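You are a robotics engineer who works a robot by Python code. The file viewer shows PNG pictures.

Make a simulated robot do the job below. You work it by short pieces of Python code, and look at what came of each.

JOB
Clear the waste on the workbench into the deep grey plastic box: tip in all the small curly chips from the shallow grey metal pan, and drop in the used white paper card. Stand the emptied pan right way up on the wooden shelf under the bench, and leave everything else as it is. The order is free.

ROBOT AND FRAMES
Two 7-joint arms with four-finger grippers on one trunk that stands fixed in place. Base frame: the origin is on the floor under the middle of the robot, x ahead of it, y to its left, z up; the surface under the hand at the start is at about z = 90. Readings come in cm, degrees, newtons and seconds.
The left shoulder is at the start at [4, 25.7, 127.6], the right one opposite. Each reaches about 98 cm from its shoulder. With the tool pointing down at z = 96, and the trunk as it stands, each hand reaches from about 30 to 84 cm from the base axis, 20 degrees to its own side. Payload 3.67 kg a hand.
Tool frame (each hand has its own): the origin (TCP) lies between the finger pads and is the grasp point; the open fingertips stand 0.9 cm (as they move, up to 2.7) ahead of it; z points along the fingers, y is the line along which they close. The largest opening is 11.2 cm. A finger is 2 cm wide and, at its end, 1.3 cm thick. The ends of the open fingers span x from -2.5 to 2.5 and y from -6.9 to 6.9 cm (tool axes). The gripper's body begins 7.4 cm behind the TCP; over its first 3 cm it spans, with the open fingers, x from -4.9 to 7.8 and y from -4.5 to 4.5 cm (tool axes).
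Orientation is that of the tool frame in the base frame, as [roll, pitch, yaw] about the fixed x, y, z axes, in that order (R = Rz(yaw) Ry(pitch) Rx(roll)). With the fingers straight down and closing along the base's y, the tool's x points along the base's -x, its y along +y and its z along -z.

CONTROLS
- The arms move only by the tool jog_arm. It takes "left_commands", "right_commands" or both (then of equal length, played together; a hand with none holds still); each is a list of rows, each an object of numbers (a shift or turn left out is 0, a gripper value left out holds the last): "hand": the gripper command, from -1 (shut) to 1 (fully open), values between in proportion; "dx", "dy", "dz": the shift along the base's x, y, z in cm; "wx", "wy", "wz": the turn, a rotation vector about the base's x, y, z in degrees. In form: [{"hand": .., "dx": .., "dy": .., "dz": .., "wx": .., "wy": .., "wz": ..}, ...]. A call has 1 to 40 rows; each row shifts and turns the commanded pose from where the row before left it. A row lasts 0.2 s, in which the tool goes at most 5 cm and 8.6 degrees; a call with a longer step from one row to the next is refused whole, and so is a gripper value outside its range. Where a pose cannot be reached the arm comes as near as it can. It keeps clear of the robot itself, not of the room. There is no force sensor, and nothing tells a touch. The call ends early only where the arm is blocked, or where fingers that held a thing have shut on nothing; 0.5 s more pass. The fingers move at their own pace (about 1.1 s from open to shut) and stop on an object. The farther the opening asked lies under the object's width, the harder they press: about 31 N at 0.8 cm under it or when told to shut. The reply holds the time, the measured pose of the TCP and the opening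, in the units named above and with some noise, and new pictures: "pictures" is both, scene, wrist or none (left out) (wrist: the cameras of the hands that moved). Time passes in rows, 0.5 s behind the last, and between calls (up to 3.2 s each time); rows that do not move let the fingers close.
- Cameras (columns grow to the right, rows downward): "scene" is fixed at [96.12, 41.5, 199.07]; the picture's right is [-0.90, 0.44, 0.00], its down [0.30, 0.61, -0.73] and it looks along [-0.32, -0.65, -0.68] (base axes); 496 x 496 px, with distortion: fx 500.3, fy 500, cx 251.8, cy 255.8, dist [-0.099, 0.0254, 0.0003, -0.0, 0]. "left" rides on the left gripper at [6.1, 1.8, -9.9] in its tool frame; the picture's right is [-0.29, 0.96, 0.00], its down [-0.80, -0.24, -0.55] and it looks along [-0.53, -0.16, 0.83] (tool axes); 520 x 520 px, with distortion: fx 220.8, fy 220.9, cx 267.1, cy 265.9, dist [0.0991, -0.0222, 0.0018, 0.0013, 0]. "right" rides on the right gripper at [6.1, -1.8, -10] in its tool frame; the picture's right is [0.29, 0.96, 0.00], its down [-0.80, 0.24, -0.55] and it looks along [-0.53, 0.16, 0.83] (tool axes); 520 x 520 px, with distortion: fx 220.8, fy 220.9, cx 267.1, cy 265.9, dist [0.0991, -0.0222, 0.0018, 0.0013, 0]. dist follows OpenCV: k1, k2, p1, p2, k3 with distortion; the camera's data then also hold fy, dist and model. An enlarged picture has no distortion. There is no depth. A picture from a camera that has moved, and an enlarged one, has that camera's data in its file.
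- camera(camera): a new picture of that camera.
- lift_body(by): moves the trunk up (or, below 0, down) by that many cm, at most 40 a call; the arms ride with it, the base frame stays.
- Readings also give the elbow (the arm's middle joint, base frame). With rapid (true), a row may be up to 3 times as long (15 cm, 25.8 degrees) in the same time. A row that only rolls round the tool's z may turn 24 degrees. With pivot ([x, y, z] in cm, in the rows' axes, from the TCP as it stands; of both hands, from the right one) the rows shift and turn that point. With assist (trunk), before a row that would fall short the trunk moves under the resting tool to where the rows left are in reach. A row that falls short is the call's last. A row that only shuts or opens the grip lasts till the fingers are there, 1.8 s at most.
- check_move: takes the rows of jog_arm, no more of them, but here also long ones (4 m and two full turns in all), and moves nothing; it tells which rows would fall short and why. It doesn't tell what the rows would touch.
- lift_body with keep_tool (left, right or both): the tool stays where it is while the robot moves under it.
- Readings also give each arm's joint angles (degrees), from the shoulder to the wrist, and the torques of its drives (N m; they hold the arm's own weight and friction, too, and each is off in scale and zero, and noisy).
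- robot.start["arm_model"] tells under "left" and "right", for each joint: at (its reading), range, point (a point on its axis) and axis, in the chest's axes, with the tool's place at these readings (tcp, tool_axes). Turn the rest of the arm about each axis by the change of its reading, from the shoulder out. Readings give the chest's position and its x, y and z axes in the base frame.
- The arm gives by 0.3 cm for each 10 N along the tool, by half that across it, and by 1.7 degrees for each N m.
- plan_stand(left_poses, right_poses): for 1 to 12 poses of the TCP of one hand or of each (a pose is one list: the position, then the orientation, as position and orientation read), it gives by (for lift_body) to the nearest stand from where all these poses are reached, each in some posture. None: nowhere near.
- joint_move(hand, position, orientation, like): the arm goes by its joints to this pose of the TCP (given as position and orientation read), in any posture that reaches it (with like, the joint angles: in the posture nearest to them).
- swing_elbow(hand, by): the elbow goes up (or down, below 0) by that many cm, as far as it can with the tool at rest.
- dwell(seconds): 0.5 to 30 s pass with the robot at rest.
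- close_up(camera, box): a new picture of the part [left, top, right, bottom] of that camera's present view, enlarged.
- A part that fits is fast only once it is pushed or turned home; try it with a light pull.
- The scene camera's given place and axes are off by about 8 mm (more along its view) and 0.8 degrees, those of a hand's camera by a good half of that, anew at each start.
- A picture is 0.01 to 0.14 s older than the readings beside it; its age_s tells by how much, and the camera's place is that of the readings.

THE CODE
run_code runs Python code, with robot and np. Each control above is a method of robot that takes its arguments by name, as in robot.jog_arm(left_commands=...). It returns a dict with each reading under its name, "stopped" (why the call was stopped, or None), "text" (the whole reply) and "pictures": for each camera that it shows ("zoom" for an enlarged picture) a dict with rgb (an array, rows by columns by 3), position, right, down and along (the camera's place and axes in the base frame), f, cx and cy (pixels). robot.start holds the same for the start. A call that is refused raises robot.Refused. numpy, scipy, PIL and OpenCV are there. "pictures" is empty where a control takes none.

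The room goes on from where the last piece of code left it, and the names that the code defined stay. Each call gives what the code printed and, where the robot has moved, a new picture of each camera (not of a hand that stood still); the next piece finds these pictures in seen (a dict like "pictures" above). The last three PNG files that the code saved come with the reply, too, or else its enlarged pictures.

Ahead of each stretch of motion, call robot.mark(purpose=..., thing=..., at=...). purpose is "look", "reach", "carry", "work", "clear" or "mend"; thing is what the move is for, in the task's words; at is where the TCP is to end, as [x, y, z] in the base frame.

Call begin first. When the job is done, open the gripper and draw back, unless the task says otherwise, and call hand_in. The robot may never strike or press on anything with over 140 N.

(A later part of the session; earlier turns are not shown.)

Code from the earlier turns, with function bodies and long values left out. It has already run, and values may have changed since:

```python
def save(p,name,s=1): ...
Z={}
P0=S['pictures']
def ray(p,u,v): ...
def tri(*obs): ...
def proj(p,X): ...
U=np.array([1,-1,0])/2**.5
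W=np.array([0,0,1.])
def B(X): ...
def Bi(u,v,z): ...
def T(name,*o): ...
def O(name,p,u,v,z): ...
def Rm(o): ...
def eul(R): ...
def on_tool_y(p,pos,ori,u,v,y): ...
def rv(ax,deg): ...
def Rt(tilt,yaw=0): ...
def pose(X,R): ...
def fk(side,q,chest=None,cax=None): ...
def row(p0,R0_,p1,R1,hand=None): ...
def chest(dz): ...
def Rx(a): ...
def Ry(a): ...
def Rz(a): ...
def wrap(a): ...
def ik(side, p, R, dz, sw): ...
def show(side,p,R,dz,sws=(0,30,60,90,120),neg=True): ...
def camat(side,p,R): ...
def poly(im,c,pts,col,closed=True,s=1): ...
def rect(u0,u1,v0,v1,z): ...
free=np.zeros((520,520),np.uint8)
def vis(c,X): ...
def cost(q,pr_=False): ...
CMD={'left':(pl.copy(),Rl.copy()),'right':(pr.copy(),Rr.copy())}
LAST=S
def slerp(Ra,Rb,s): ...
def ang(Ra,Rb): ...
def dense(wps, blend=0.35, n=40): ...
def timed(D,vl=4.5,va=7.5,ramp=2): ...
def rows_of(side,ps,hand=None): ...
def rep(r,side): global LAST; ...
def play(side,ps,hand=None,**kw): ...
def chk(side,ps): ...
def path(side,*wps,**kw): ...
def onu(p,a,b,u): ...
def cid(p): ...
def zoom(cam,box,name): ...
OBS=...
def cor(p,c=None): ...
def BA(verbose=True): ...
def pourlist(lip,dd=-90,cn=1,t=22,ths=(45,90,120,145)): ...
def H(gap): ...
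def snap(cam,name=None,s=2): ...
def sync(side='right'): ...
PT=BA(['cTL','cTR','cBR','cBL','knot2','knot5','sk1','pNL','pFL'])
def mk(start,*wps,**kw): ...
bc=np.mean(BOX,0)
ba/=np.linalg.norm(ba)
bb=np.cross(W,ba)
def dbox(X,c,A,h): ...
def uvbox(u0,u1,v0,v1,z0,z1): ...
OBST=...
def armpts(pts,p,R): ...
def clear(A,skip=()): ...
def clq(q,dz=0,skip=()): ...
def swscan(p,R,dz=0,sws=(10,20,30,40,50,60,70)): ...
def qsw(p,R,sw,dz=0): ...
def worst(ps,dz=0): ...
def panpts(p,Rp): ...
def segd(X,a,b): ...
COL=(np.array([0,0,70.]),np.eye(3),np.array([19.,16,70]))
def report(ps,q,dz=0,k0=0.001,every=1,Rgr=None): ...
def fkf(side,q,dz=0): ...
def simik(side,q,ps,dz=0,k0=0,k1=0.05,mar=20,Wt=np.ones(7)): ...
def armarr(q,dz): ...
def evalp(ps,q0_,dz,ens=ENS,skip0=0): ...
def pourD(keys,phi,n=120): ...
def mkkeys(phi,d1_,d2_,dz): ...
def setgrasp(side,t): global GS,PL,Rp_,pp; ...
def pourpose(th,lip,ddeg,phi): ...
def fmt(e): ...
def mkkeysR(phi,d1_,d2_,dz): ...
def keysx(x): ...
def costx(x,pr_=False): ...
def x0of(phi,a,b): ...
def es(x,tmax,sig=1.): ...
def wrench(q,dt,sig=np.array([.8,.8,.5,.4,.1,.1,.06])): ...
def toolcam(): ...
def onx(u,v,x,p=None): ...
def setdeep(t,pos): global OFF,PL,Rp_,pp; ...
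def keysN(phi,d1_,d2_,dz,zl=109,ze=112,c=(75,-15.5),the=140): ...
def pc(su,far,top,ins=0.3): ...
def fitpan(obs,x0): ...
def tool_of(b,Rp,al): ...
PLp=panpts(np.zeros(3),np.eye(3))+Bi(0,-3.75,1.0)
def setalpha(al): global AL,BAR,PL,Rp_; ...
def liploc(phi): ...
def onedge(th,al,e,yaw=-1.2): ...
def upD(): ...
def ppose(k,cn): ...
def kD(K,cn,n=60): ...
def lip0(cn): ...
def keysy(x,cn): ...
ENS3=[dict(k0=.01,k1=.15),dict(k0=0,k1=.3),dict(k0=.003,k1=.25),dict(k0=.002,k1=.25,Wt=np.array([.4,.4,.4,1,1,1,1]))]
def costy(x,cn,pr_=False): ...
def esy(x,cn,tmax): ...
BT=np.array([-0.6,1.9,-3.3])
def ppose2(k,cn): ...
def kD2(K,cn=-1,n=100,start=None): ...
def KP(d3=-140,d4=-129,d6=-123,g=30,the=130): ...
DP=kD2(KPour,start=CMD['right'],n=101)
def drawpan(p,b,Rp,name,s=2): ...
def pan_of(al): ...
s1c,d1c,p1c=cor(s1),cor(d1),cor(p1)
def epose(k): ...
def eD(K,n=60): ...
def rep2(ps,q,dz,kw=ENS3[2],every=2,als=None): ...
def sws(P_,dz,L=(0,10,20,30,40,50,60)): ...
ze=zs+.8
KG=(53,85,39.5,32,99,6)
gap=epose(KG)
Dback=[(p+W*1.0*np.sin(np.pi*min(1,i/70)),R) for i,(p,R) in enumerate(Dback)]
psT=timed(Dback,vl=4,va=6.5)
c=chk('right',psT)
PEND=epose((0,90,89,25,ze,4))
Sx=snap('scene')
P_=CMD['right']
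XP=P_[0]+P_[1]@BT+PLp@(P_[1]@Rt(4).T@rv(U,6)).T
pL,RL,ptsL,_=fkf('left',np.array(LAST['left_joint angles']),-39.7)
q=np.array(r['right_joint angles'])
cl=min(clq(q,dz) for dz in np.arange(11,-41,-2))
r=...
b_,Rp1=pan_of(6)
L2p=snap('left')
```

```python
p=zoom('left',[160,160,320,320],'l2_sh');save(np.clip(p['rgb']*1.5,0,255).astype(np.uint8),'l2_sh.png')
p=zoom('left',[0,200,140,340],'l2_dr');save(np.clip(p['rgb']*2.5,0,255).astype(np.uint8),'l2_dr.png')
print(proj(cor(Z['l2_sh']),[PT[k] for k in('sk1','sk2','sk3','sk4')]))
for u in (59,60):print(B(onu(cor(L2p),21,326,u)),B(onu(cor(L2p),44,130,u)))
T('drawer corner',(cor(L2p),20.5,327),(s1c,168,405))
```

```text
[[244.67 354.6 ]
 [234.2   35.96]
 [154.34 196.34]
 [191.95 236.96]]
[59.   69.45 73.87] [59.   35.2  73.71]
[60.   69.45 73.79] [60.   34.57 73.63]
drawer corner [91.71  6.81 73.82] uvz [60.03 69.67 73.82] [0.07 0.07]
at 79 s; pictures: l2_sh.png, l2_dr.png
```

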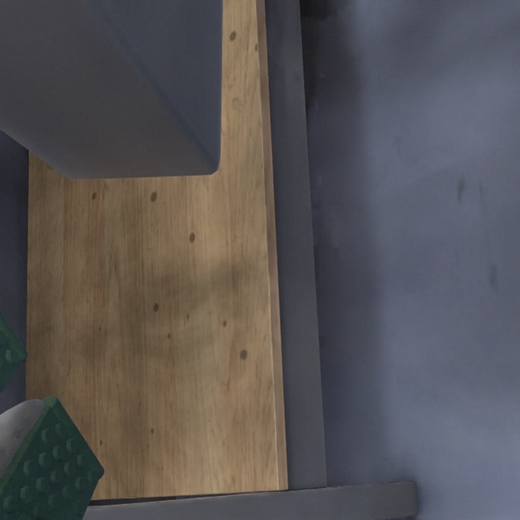

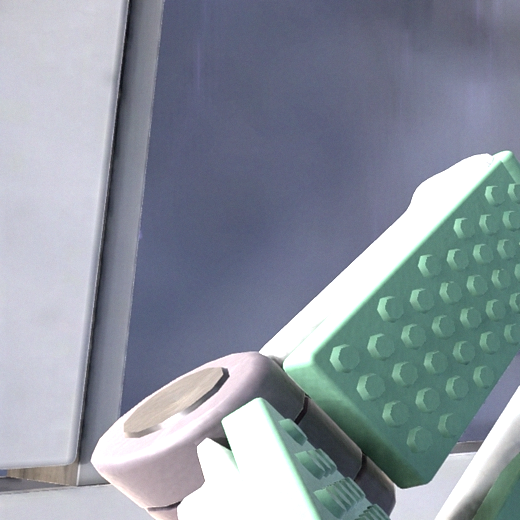

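```python
l2=cor(Z['l2_sh']);zz=[]
for k,a in dict(sk1=(243,354.5),sk2=(233,36),sk3=(153.5,197),sk4=(192,237.5)).items():
    zz.append(T(k,(l2,*a),*[(cor(p),u,v) for p,u,v in OBS[k]])[2])
zs=float(np.mean(zz));ze=zs+.65;print(zs)
OBST['drawers']=uvbox(60,119,-62,72,73.6,86);OBST['shelf']=uvbox(60,114,-61,71,15,zs)
DZ=LAST['chest position'][2]-127.57
KA=[(53,85,39.5,32,49,6),(49,85,47,30,34,6),(42,85,59,27,ze+2.8,6),(38,86,66,26,ze+.4,6)]
psA=timed(eD(KA),vl=3.6,va=5);c=chk('right',psA);print(len(psA),c,B(eD(KA)[0][0]-CMD['right'][0]))
Q=rep2(psA,LAST['right_joint angles'],DZ)
ok=min(clq(q,DZ)[0] for q in Q)
if 'every' in c and ok>2 and abs(zs-24.3)<.4:
    r=play('right',psA,-1)
    b_,Rp1=pan_of(6);drawpan(snap('left'),b_,Rp1,'ov_l');print([B(b_+Rp1@pc(s,1,0)) for s in(-1,1)]);zoom('left',[90,80,290,280],'l_a')
```

```text
sk1 [85.25 -6.28 24.42] uvz [64.72 55.84 24.42] [0.07 0.07 0.05]
sk2 [ 57.82 -33.46  24.16] uvz [64.55 17.22 24.16] [0.07 0.04 0.06]
sk3 [ 80.21 -34.15  24.23] uvz [80.87 32.57 24.23] [0.09 0.07 0.03]
sk4 [ 80.16 -23.45  24.27] uvz [73.26 40.1  24.27] [0.04 0.02 0.04]
24.26829836776173
13 every row is in reach [0. 0. 0.]
0 [25. 33. 72.] [  40.   15.  -36.  108.   89. -105.   35.] elb [43. -3. 64.] wr [41. 30. 87.] (5.6, 'top', 3) (19.8, 'dh') p-arm 3 col 8 err 0.0
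2 [27. 32. 66.] [ 38.  21. -40. 107.  89. -99.  29.] elb [44. -7. 64.] wr [43. 29. 82.] (5.2, 'top', 3) (21.8, 'dh') p-arm 5 col 8 err 0.0
4 [29. 32. 60.] [ 35.  25. -43. 104.  87. -96.  21.] elb [45. -9. 64.] wr [45. 29. 76.] (4.1, 'dh', 3) (18.1, 'shelf') p-arm 6 col 9 err 0.0
6 [33. 30. 55.] [ 33.  28. -44. 100.  84. -94.  13.] elb [ 45. -12.  63.] wr [47. 28. 71.] (3.3, 'dh', 3) (11.6, 'shelf') p-arm 7 col 9 err 0.0
8 [38. 29. 50.] [ 33.  31. -44.  95.  82. -93.   5.] elb [ 46. -13.  64.] wr [51. 26. 68.] (3.5, 'drawers', 3) (4.8, 'shelf') p-arm 7 col 9 err 0.0
10 [43. 28. 46.] [ 33.  33. -44.  89.  79. -92.  -2.] elb [ 46. -14.  64.] wr [55. 25. 65.] (3.0, 'drawers', 3) (1.3, 'shelf') p-arm 8 col 10 err 0.0
12 [46. 27. 45.] [ 34.  33. -44.  85.  78. -92.  -7.] elb [ 47. -14.  65.] wr [58. 25. 63.] (3.5, 'drawers', 3) (0.2, 'shelf') p-arm 9 col 11 err 0.0
t 81.9 stopped None | tcp [ 51.52 -13.48  45.06] uvz [45.96 26.9  45.06] ori [147.5, 3.7, -140.9] gap 3.64
 err [-0.11 -0.13  0.43] 0.6 q [32.1, 32.3, -41.1, 86.8, 76.4, -93.7, -6.4] elb [ 46.29 -14.32  64.2 ] chest [0.46, -0.02, 88.74] 
 tq [23.48, 4.22, 11.25, 11.47, 1.25, 0.16, 0.15]
[array([64.6 ,  8.57, 25.  ]), array([66.89, 43.6 , 25.2 ])]
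at 82 s; pictures: scene, right, ov_l.png, l_a.png
```

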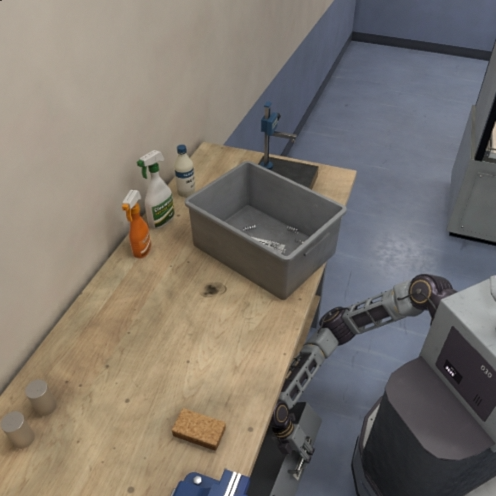

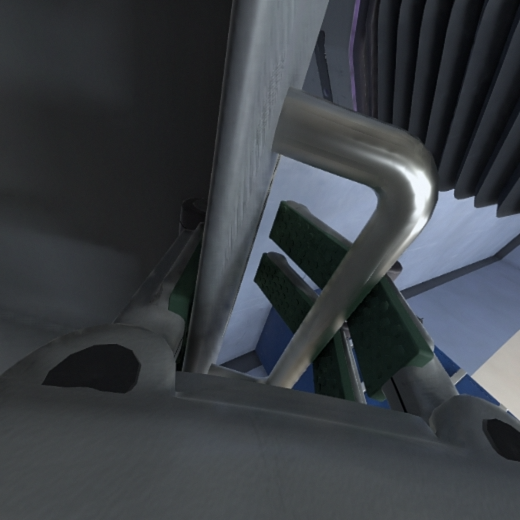

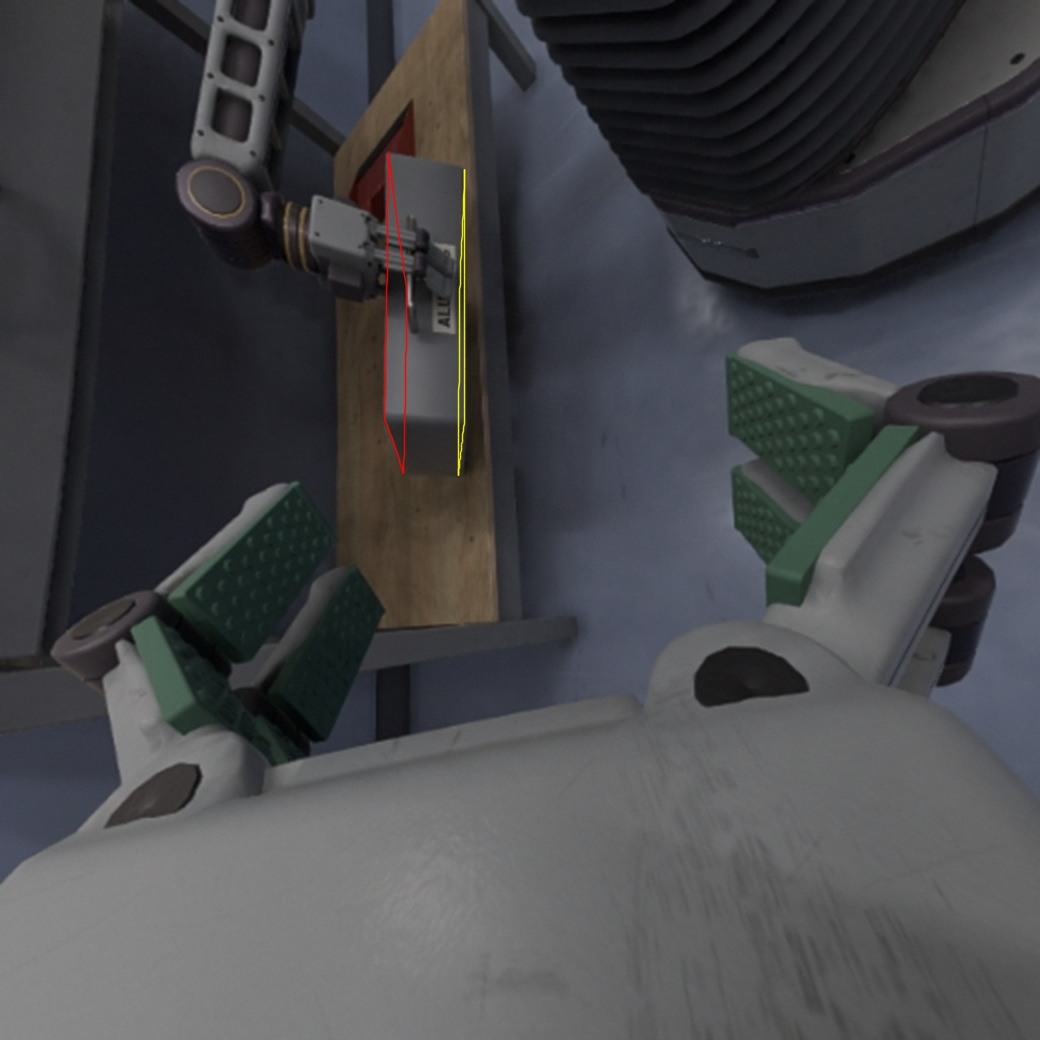

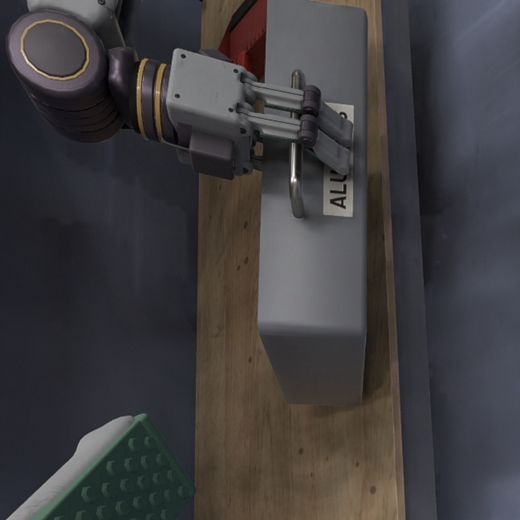

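```python
KB=[KA[-1],(27,88,77,25.3,ze-.1,6),(12,90,87.5,24.5,ze-.2,6),(0,90,91.3,24.3,ze-.25,5.5)]
psS=timed(eD(KB),vl=2.6,va=4,ramp=3);c=chk('right',psS);print(len(psS),c)
Q=rep2(psS,LAST['right_joint angles'],DZ,every=3)
robot.mark(purpose='carry',thing='emptied pan',at=psS[-1][0].tolist())
if 'every' in c:
    r=play('right',psS,-1)
    b_,Rp1=pan_of(6);drawpan(snap('left'),b_,Rp1,'ov_l');print([B(b_+Rp1@pc(s,f,0)) for f in(0,1) for s in(-1,1)]);zoom('left',[140,125,270,255],'l_a')
```

```text
14 every row is in reach
0 [47. 27. 44.] [ 33.  32. -42.  84.  75. -93.  -8.] elb [ 46. -14.  64.] wr [58. 25. 63.] (3.6, 'drawers', 3) (0.2, 'shelf') p-arm 8 col 12 err 0.0
3 [51. 26. 42.] [ 35.  32. -43.  79.  70. -91. -14.] elb [ 47. -13.  65.] wr [61. 24. 62.] (4.9, 'drawers', 3) (-0.2, 'shelf') p-arm 9 col 17 err 0.0
6 [57. 25. 37.] [ 36.  32. -46.  72.  62. -85. -20.] elb [ 47. -13.  65.] wr [63. 23. 59.] (7.2, 'drawers', 2) (-0.3, 'shelf') p-arm 9 col 23 err 0.0
9 [62. 24. 32.] [ 36.  31. -49.  66.  53. -76. -23.] elb [ 47. -12.  65.] wr [63. 23. 54.] (4.9, 'shelf', 7) (-0.3, 'shelf') p-arm 9 col 28 err 0.0
12 [64. 24. 28.] [ 35.  29. -52.  62.  44. -67. -21.] elb [ 46. -11.  64.] wr [62. 22. 50.] (0.6, 'shelf', 7) (-0.5, 'shelf') p-arm 9 col 30 err 0.0
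13 [64. 24. 28.] [ 35.  29. -52.  61.  43. -66. -21.] elb [ 45. -11.  64.] wr [62. 22. 50.] (0.1, 'shelf', 7) (-0.5, 'shelf') p-arm 9 col 30 err 0.0
t 84.9 stopped None | tcp [ 61.74 -27.82  27.97] uvz [63.33 23.99 27.97] ori [-172.9, 3.7, -134.5] gap 3.64
 err [-0.33  0.05  0.39] 1.6 q [35.0, 30.4, -53.6, 65.1, 41.7, -67.0, -17.4] elb [ 45.93 -12.47  64.02] chest [0.43, 0.0, 88.74] 
 tq [24.15, 5.95, 9.04, 6.92, -0.4, -0.17, 0.38]
[array([65.11,  6.79, 24.75]), array([65.1 , 41.89, 24.59]), array([91.3 ,  6.79, 25.25]), array([91.3 , 41.89, 25.08])]
at 85 s; pictures: scene, right, ov_l.png, l_a.png
```

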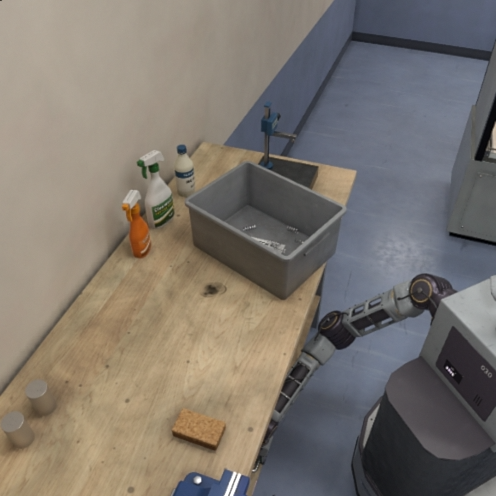

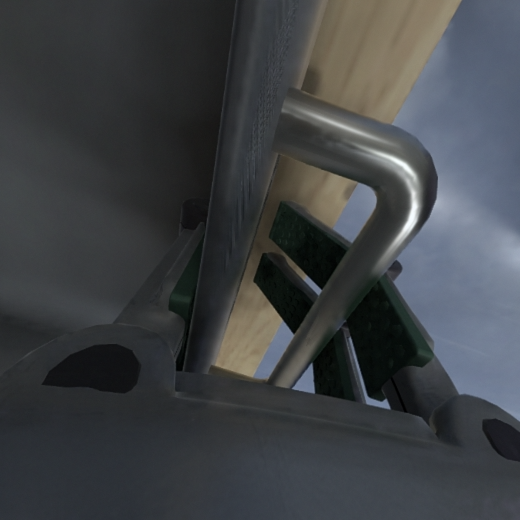

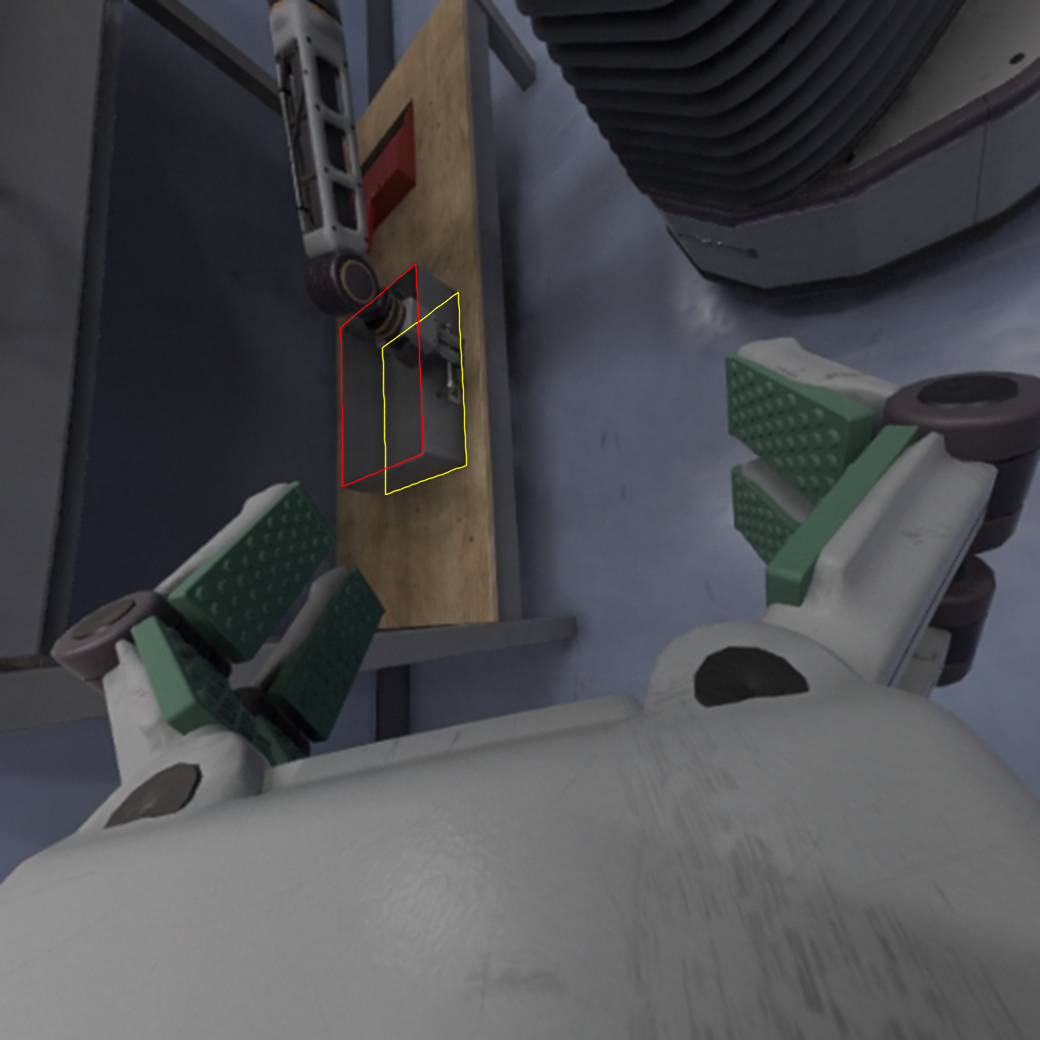

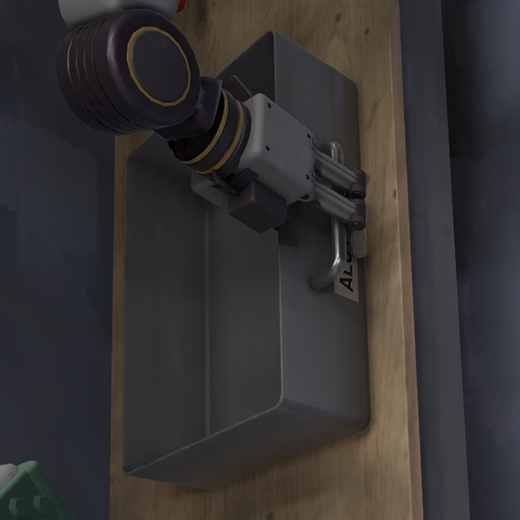

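```python
pout=Bi(42,25,44)
robot.mark(purpose='clear',thing='emptied pan',at=pout.tolist())
r=robot.jog_arm(right_commands=[{'hand':1}]);rep(r,'right')
zoom('left',[170,135,260,225],'l_a')
pc_,Rc=CMD['right']
psO=path('right',(pc_+Bi(-1,0,13.5),Rc,(.22,.25)),(pout,Rc),vl=3.6);print(len(psO),chk('right',psO))
for kw in ENS3:
    Q=simik('right',LAST['right_joint angles'],psO,dz=DZ,**kw);print(min(clq(q,DZ) for q in Q[2:]),B(fkf('right',Q[-1],DZ)[2][3]))
print([B(p).round(1).tolist() for p,R in psO])
```

```text
t 86.5 stopped None | tcp [ 61.88 -27.94  27.8 ] uvz [63.51 24.   27.8 ] ori [-174.9, 3.7, -134.7] gap 11.17
 err [-0.15  0.07  0.22] 0.5 q [35.5, 29.7, -52.9, 63.0, 43.8, -67.3, -19.5] elb [ 45.69 -11.79  64.08] chest [0.41, 0.0, 88.73] 
 tq [21.23, 4.61, 7.12, 6.94, -0.06, 0.27, 0.17]
12 every row is in reach
(3.6, 'drawers', 3) [ 44.38 -16.23  62.67]
(3.6, 'drawers', 3) [ 45.54 -16.16  63.76]
(3.6, 'drawers', 3) [ 45.13 -16.19  63.36]
(3.6, 'drawers', 3) [ 45.37 -16.18  63.59]
[[63.6, 23.9, 28.7], [63.4, 23.9, 30.9], [63.2, 23.9, 34.2], [62.9, 23.9, 37.6], [61.5, 24.0, 40.4], [58.5, 24.1, 41.6], [55.2, 24.3, 42.1], [51.9, 24.5, 42.6], [48.6, 24.7, 43.1], [45.3, 24.8, 43.5], [43.1, 24.9, 43.8], [42.0, 25.0, 44.0]]
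at 87 s; pictures: scene, right, l_a.png
```

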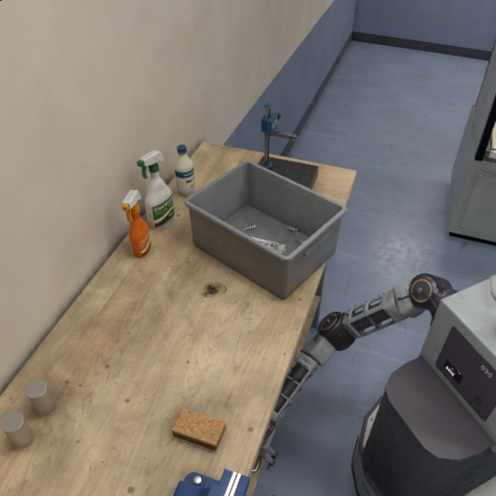

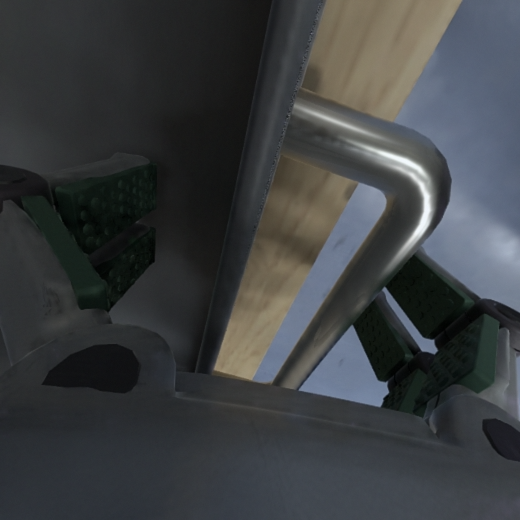

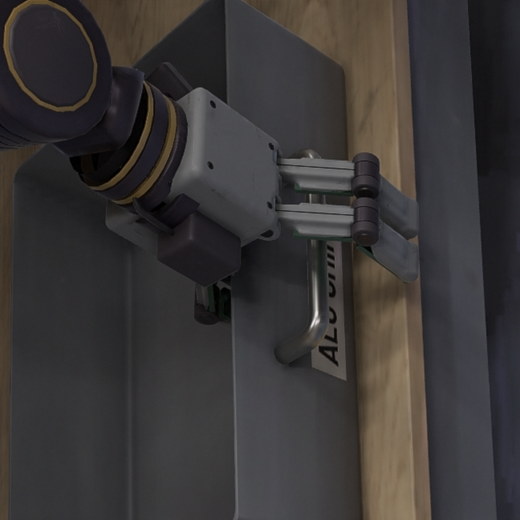

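```python
Rlook=Rt(5,45);plook=Bi(68,-12,126)
for e,Re in ((Bi(30,36,74),Rt(8,55)),(Bi(26,38,74),Rt(8,55)),(Bi(30,42,74),Rt(12,60)),(Bi(27,42,66),Rt(15,60)),(Bi(34,44,72),Rt(20,60))):
    ps=path('right',(pc_+Bi(-1,0,13.5),Rc,(.22,.25)),(Bi(38,28,44),Rc,(.35,.4)),(e,Re),vl=4.4);o=[]
    for kw in ENS3:
        Q=simik('right',LAST['right_joint angles'],ps,dz=DZ,**kw)
        ps2_=mk((e+40*W,Re),(Bi(52,20,126),Rlook),(plook,Rlook));Q2=simik('right',Q[-1],ps2_,dz=DZ+40,**kw)
        o.append((min(clq(q,DZ)[0] for q in Q[2:]),min(clq(Q[-1],z)[0] for z in np.arange(DZ,DZ+41,2)),min(clq(q,DZ+40)[0] for q in Q2)))
    print(B(e),len(ps),o,B(fkf('right',Q[-1],DZ)[2][3]),chk('right',ps)[:80])
```

```text
[30. 36. 74.] 18 [(1.1, -2.5, 7.9), (-3.2, -4.2, 11.2), (-1.0, -3.4, 9.5), (0.8, -2.6, 8.1)] [49.14  3.59 79.31] every row is in reach
[26. 38. 74.] 18 [(2.3, -0.3, 9.5), (-1.6, -2.1, 13.0), (0.1, -1.3, 11.5), (1.8, -0.5, 10.0)] [47.    6.69 79.81] every row is in reach
[30. 42. 74.] 18 [(3.9, 1.2, 7.4), (-0.4, -1.5, 11.6), (1.6, -0.6, 10.3), (3.9, 1.0, 7.9)] [45.53  7.19 77.27] every row is in reach
[27. 42. 66.] 17 [(3.9, 6.8, 3.8), (3.9, 2.2, 6.0), (3.9, 3.5, 5.2), (3.9, 4.7, 3.8)] [41.83  5.7  69.74] every row is in reach
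[34. 44. 72.] 18 [(3.8, 3.0, 4.8), (3.7, -0.8, 7.2), (3.8, 0.2, 6.2), (3.8, 1.5, 4.8)] [45.05  5.49 73.69] every row is in reach
at 87 s; pictures: scene
```

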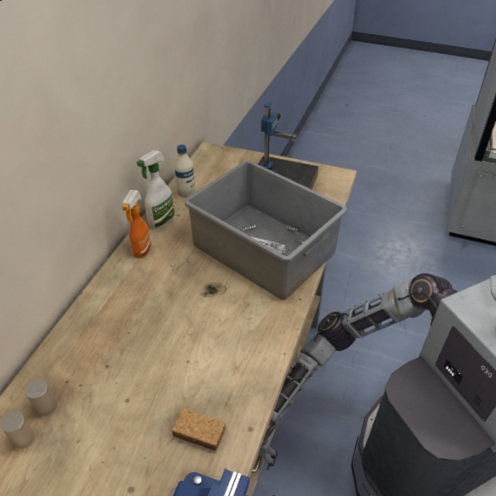

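```python
e,Re=Bi(26,42,63),Rt(15,60)
ps=path('right',(pc_+Bi(-1,0,13.5),Rc,(.22,.25)),(Bi(38,28,44),Rc,(.35,.45)),(e,Re),vl=4.2);c=chk('right',ps);print(len(ps),c)
robot.mark(purpose='clear',thing='emptied pan',at=e.tolist())
if 'every' in c: r=play('right',ps,1)
q=np.array(r['right_joint angles']);print(min(clq(q,z) for z in np.arange(DZ,DZ+41,2)))
zoom('left',[140,125,270,255],'l_a');snap('left','l_all');
```

```text
17 every row is in reach
t 90.4 stopped None | tcp [48.07 11.41 63.2 ] uvz [25.92 42.06 63.2 ] ori [179.7, 15.1, -164.9] gap 11.17
 err [-0.08  0.06  0.2 ] 0.4 q [56.3, 6.6, -65.3, 102.6, 44.2, -106.7, 61.6] elb [43.26  4.98 70.33] chest [0.37, 0.15, 88.61] 
 tq [19.68, -4.53, 9.63, 6.26, -0.22, 0.23, 0.11]
(3.6, 'top', 1)
at 90 s; pictures: scene, right, l_a.png, l_all.png
```

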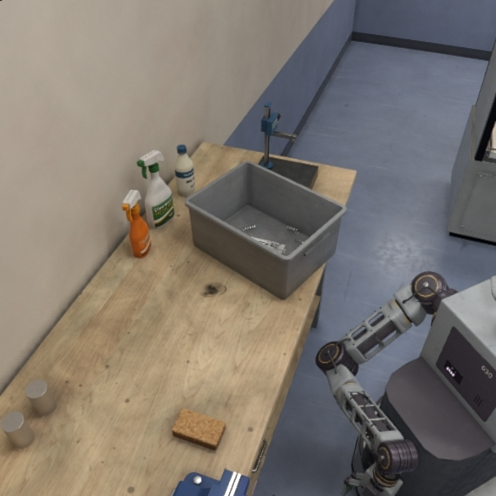

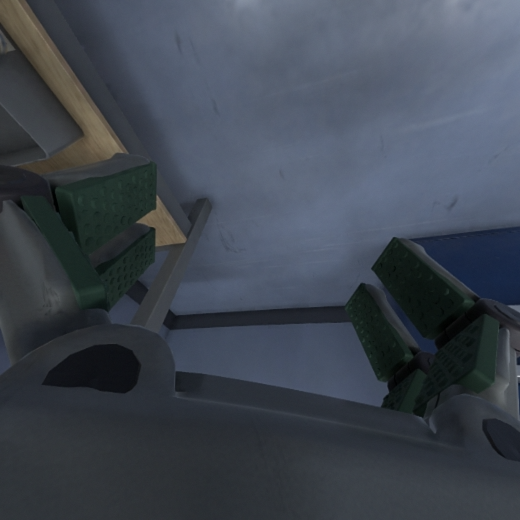

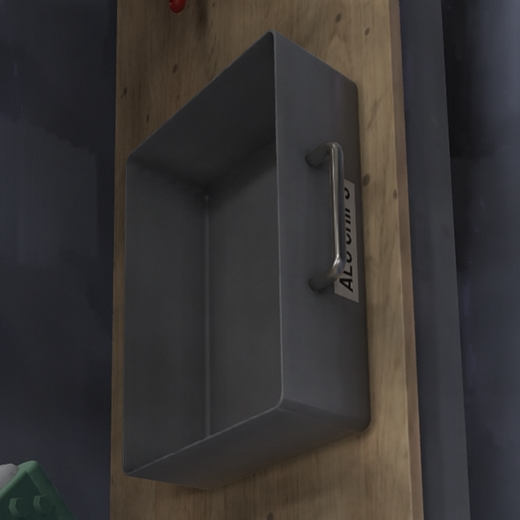

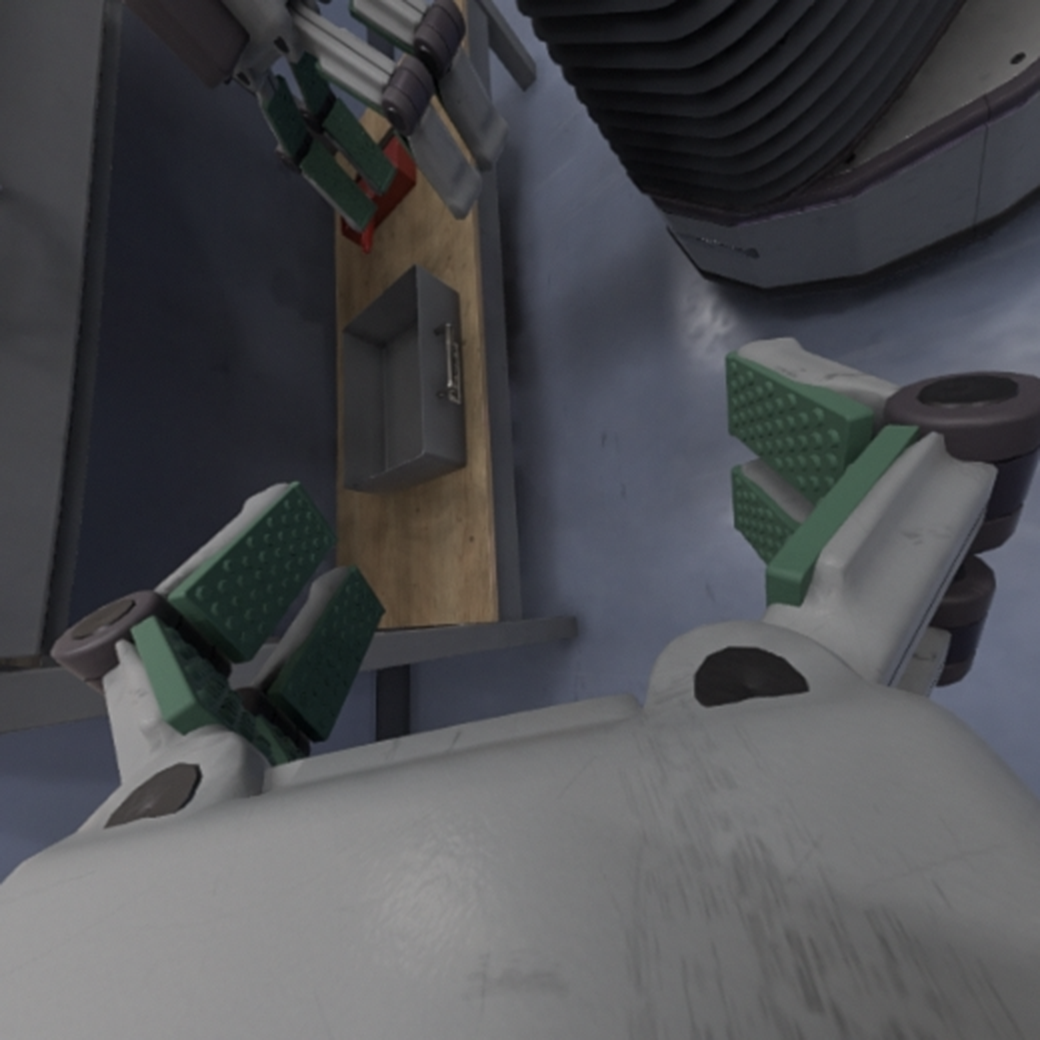

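```python
FL=np.array([bc+ba*a+bb*b-W*16.8 for a in np.linspace(-16.5,16.5,12) for b in np.linspace(-11.5,11.5,9)])
def seen_from(o):
    X=FL+(o-FL)*((108-FL[:,2])/(o[2]-FL[:,2]))[:,None]-bc;return (abs(X@ba)<18.2)&(abs(X@bb)<13.3)
hid=~seen_from(P0['scene']['position']);print(hid.mean())
res=[]
for u in (56,60,64,68,72):
  for v in (2,-2,-6,-10,-14):
    for z in (120,126,132):
      for t in (-5,5,15):
        for y in (-20,0,20,40,60):
            X,R=Bi(u,v,z),Rt(t,y);c=camat('right',X,R);uv=proj(c,FL);cs_=((FL-c['position'])@c['along'])/np.linalg.norm(FL-c['position'],axis=1)
            m=(uv>5).all(1)&(uv<514).all(1)&(cs_>.5);ui=np.clip(uv,0,519).astype(int);m&=free[ui[:,1],np.clip(526-ui[:,0],0,519)]>0
            res.append(((m&seen_from(c['position']))[hid].mean()-0.002*np.linalg.norm(X-e-40*W)-0.0005*ang(R,Re),(m&seen_from(c['position']))[hid].mean(),u,v,z,t,y))
res.sort(reverse=True)
for a in res[:8]:
    X,R=Bi(*a[2:5]),Rt(*a[5:]);ps=mk((e+40*W,Re),(Bi(42,26,124),slerp(Re,R,.4),(.5,.5)),(X,R));o=[]
    for kw in ENS3:
        Q=simik('right',LAST['right_joint angles'],ps,dz=DZ+40,**kw);o.append((min(clq(q,DZ+40)[0] for q in Q),round(float(np.linalg.norm(fkf('right',Q[-1],DZ+40)[0]-X)),1)))
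    print(np.round(a,2),o,chk('right',[(p-40*W,R_) for p,R_ in ps])[:60])
```

```text
0.6666666666666666
[  0.86   1.    56.   -14.   132.    15.    60.  ] [(3.9, 0.0), (5.4, 0.0), (5.0, 0.0), (4.3, 0.0)] every row is in reach
[  0.86   1.    64.    -2.   132.    -5.    60.  ] [(4.5, 0.0), (5.6, 0.0), (5.4, 0.0), (4.7, 0.0)] every row is in reach
[  0.86   1.    68.    -2.   132.    -5.    60.  ] [(4.5, 0.0), (5.7, 0.0), (5.5, 0.0), (4.7, 0.0)] every row is in reach
[  0.85   0.99  56.    -6.   132.     5.    60.  ] [(4.3, 3.8), (5.5, 3.7), (5.2, 4.0), (4.5, 3.9)] right hand would fall short: row 16, 17 (row 16: joint 1, 6 
[  0.85   1.    64.   -10.   132.     5.    60.  ] [(4.3, 0.0), (5.5, 0.0), (5.2, 3.6), (4.5, 4.9)] right hand would fall short: row 17, 18, 19 (row 17: joint 6
[  0.85   1.    68.   -10.   132.     5.    60.  ] [(4.2, 2.7), (5.5, 3.1), (5.2, 2.8), (4.5, 2.7)] right hand would fall short: row 17, 18, 19 (row 17: joint 1
[  0.85   0.99  60.   -14.   126.    15.    60.  ] [(3.9, 0.0), (5.3, 0.0), (5.0, 0.0), (4.2, 0.0)] every row is in reach
[  0.84   1.    72.    -6.   132.    -5.    60.  ] [(4.5, 0.0), (5.6, 0.0), (5.5, 0.0), (4.7, 0.0)] every row is in reach
at 90 s; pictures: scene
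```

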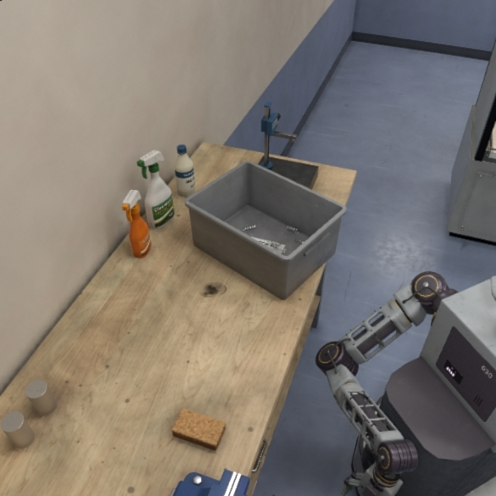

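```python
X,R=Bi(65,-3,131),Rt(-5,60)
robot.mark(purpose='look',thing='small curly chips in the deep grey plastic box',at=X.tolist())
r=robot.lift_body(by=40);CMD['right']=(CMD['right'][0]+40*W,CMD['right'][1]);rep(r,'right')
ps=path('right',(Bi(42,26,124),slerp(Re,R,.4),(.5,.5)),(X,R));c=chk('right',ps);print(c)
if 'every' in c and r['stopped'] is None:
    r=play('right',ps,1)
    p=snap('right','r_fin');uv=proj(p,FL);m=(uv.min(0)+uv.max(0))/2;h=np.ptp(uv,axis=0).max()/2+15
    zoom('right',np.clip([m[0]-h,m[1]-h,m[0]+h,m[1]+h],0,520),'r_fin2')
    a,b=P0['scene']['rgb'],snap('scene')['rgb'];save(np.dstack([a[...,1],b[...,1],b[...,1]]),'d1.png',2)
```

```text
t 95.8 stopped None | tcp [ 48.09  11.46 102.99] uvz [ 25.9   42.11 102.99] ori [179.6, 15.2, -164.8] gap 11.17
 err [-0.1   0.11 -0.01] 0.5 q [56.2, 6.8, -65.4, 103.0, 44.3, -106.6, 61.7] elb [ 42.86   4.91 110.21] chest [0.65, 0.37, 128.47] 
 tq [20.23, -4.93, 9.54, 6.07, -0.18, 0.22, 0.15]
every row is in reach
t 100.6 stopped None | tcp [ 43.89 -48.15 131.13] uvz [ 65.08  -3.01 131.13] ori [179.4, -5.1, -164.9] gap 11.17
 err [ 0.08 -0.01  0.13] 0.6 q [159.7, 75.4, -134.2, 100.8, 110.5, -115.6, 7.9] elb [ 48.76 -34.79 138.38] chest [0.45, -0.02, 128.54] 
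 tq [11.65, -16.29, 10.73, -3.35, 0.05, -0.18, 0.17]
at 101 s; pictures: scene, right, left, r_fin.png, r_fin2.png, d1.png
```

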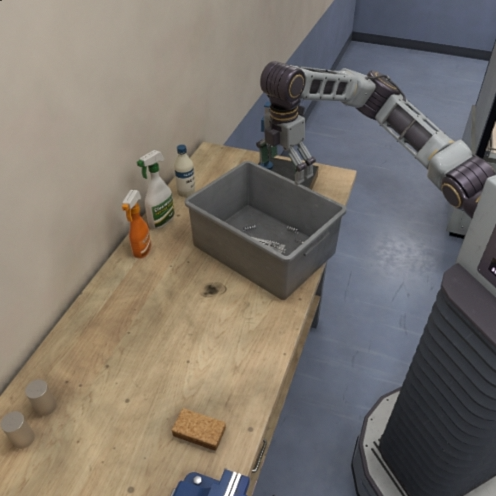

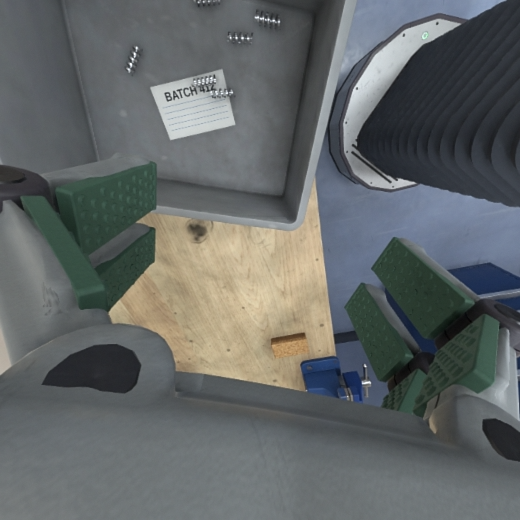

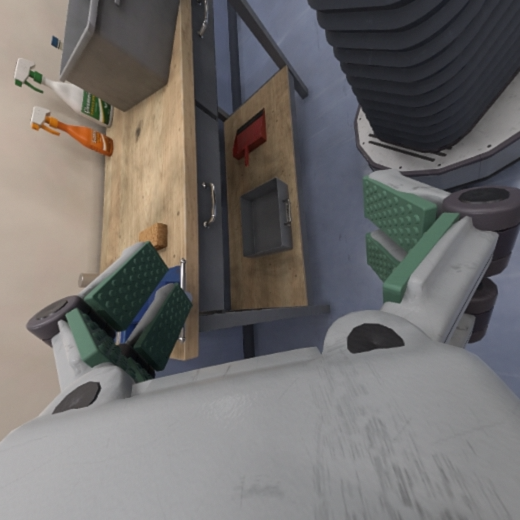

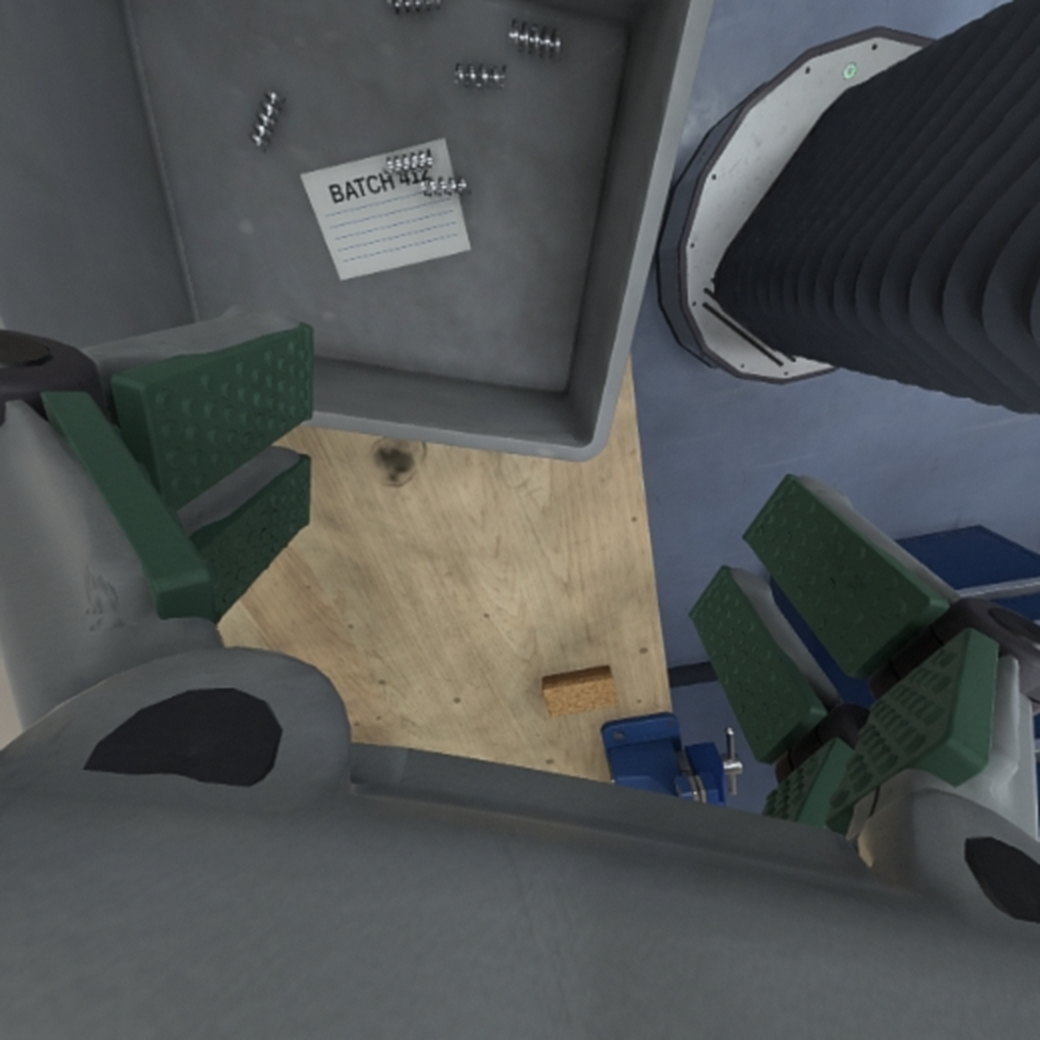

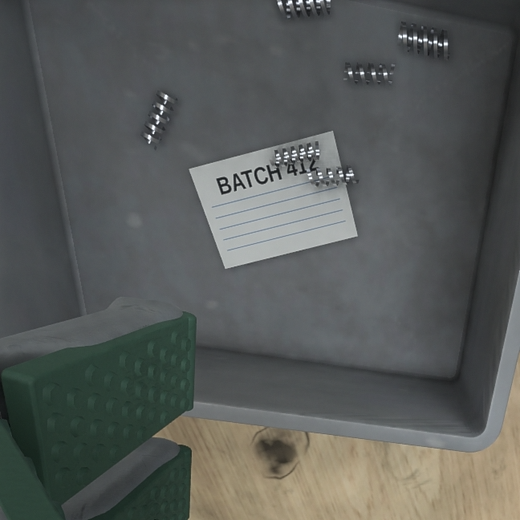

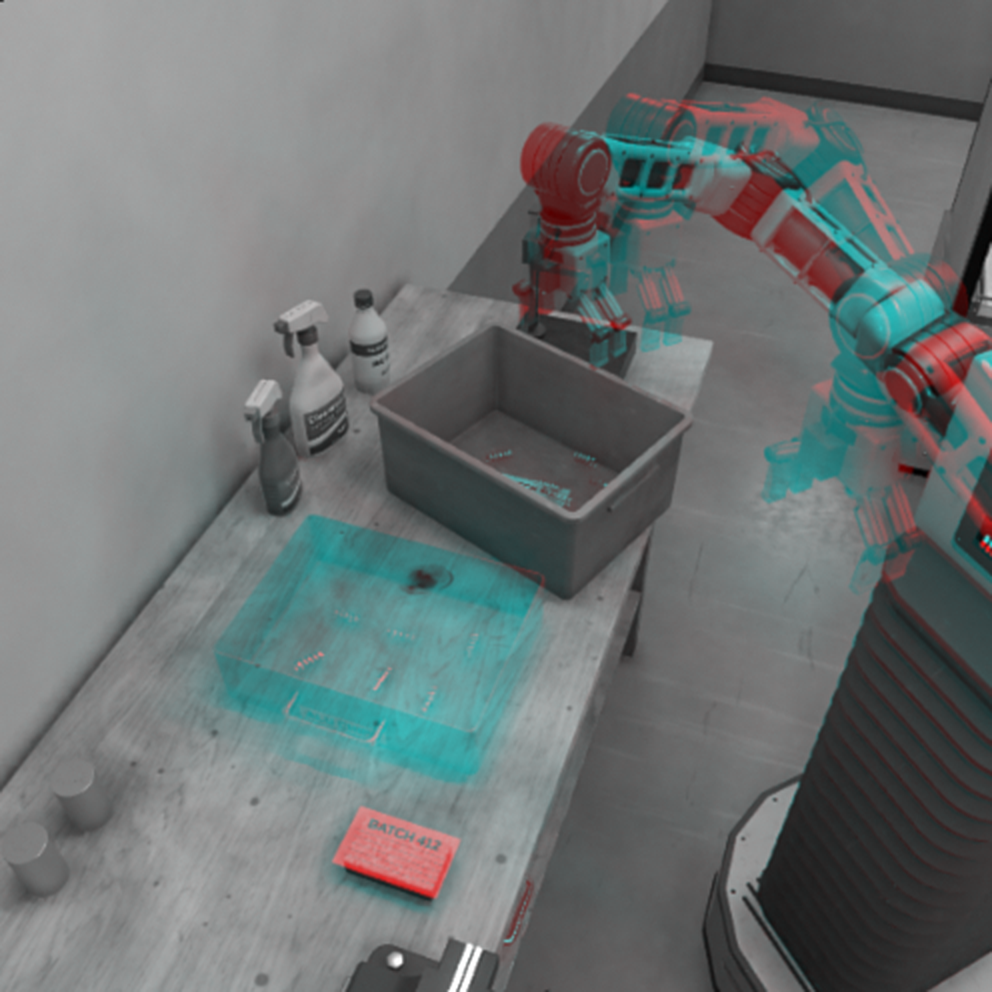

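```python
zoom('scene',[215,410,301,496],'s_dr');zoom('left',[165,150,265,250],'l_dr');zoom('left',[170,60,270,160],'l_dr2');
```

```text
at 101 s; pictures: s_dr.png, l_dr.png, l_dr2.png
```

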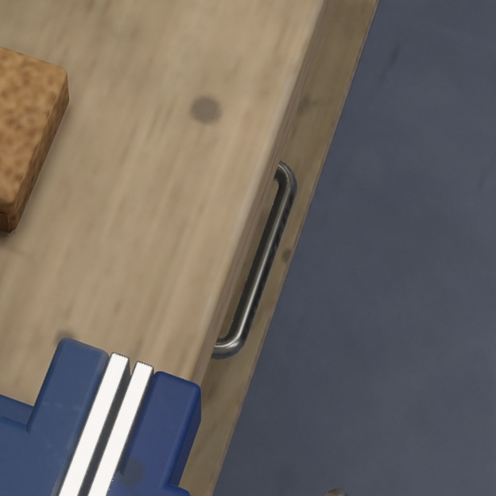

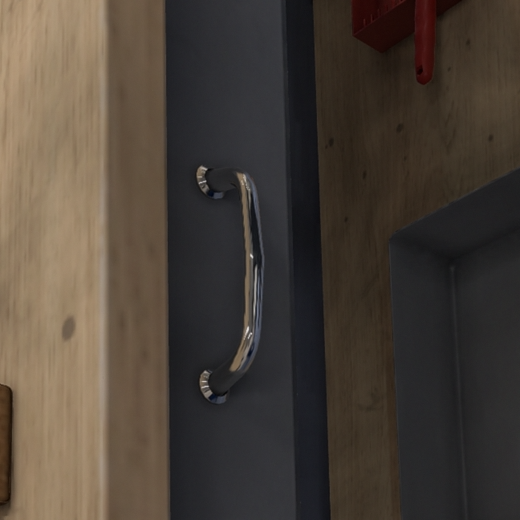

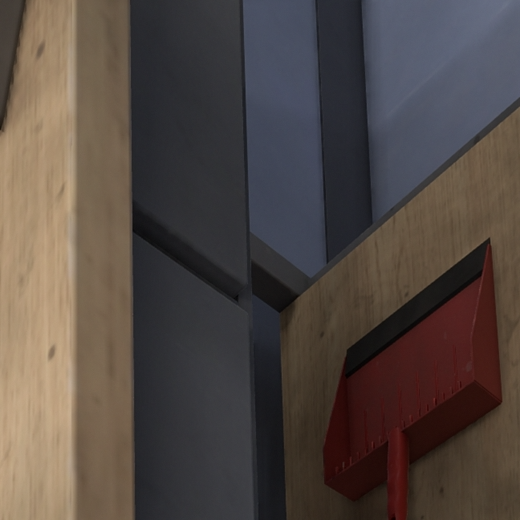

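```python
ld,sdr=cor(Z['l_dr']),cor(Z['s_dr'])
T('handle mid now',(ld,255,260),(sdr,265,266))
print('before',B(onu(d1c,372,198,60)),B(onu(d1c,373,389,60)),B(onu(d1c,447,260,60)),B(onu(d1c,414,272,55.66)))
print('now   ',B(onu(ld,212,182,60)),B(onu(ld,214,386,60)),B(onu(ld,288,260,60)),B(onu(ld,255,260,55.66)))
O('knot before',d1c,233,334,90);O('knot now',ld,68,328,90)
print('old handle in scene',proj(cor(P0['scene']),Bi(55.66,37.88,79.61)),proj(sdr,Bi(55.66,37.88,79.61)))
Sn=snap('scene')
save(np.hstack([p['rgb'][410:496,215:301] for p in (P0['scene'],Sx,Sn)]),'cmp.png',6)
zoom('scene',[165,406,255,496],'s_vise2');save(np.hstack([Z['s_vise']['rgb'],Z['s_vise2']['rgb']]),'cmp2.png',1.5)
zoom('left',[170,250,270,350],'l_dr3');
```

```text
handle mid now [67.88 -7.49 81.05] uvz [53.29 42.7  81.05] [3.18 3.18]
before [60.   31.19 79.57] [60.   44.05 79.69] [60.   33.4  73.79] [55.66 37.91 79.63]
now    [60.   31.08 79.34] [60.   43.99 79.45] [60.   34.22 73.76] [55.66 37.81 79.63]
knot before [71.86 -9.07 90.  ] uvz [57.23 44.4  90.  ]
knot now [71.76 -8.97 90.  ] uvz [57.08 44.4  90.  ]
old handle in scene [[265.38 428.5 ]] [[288.57 104.78]]
at 101 s; pictures: s_vise2.png, cmp2.png, l_dr3.png
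```

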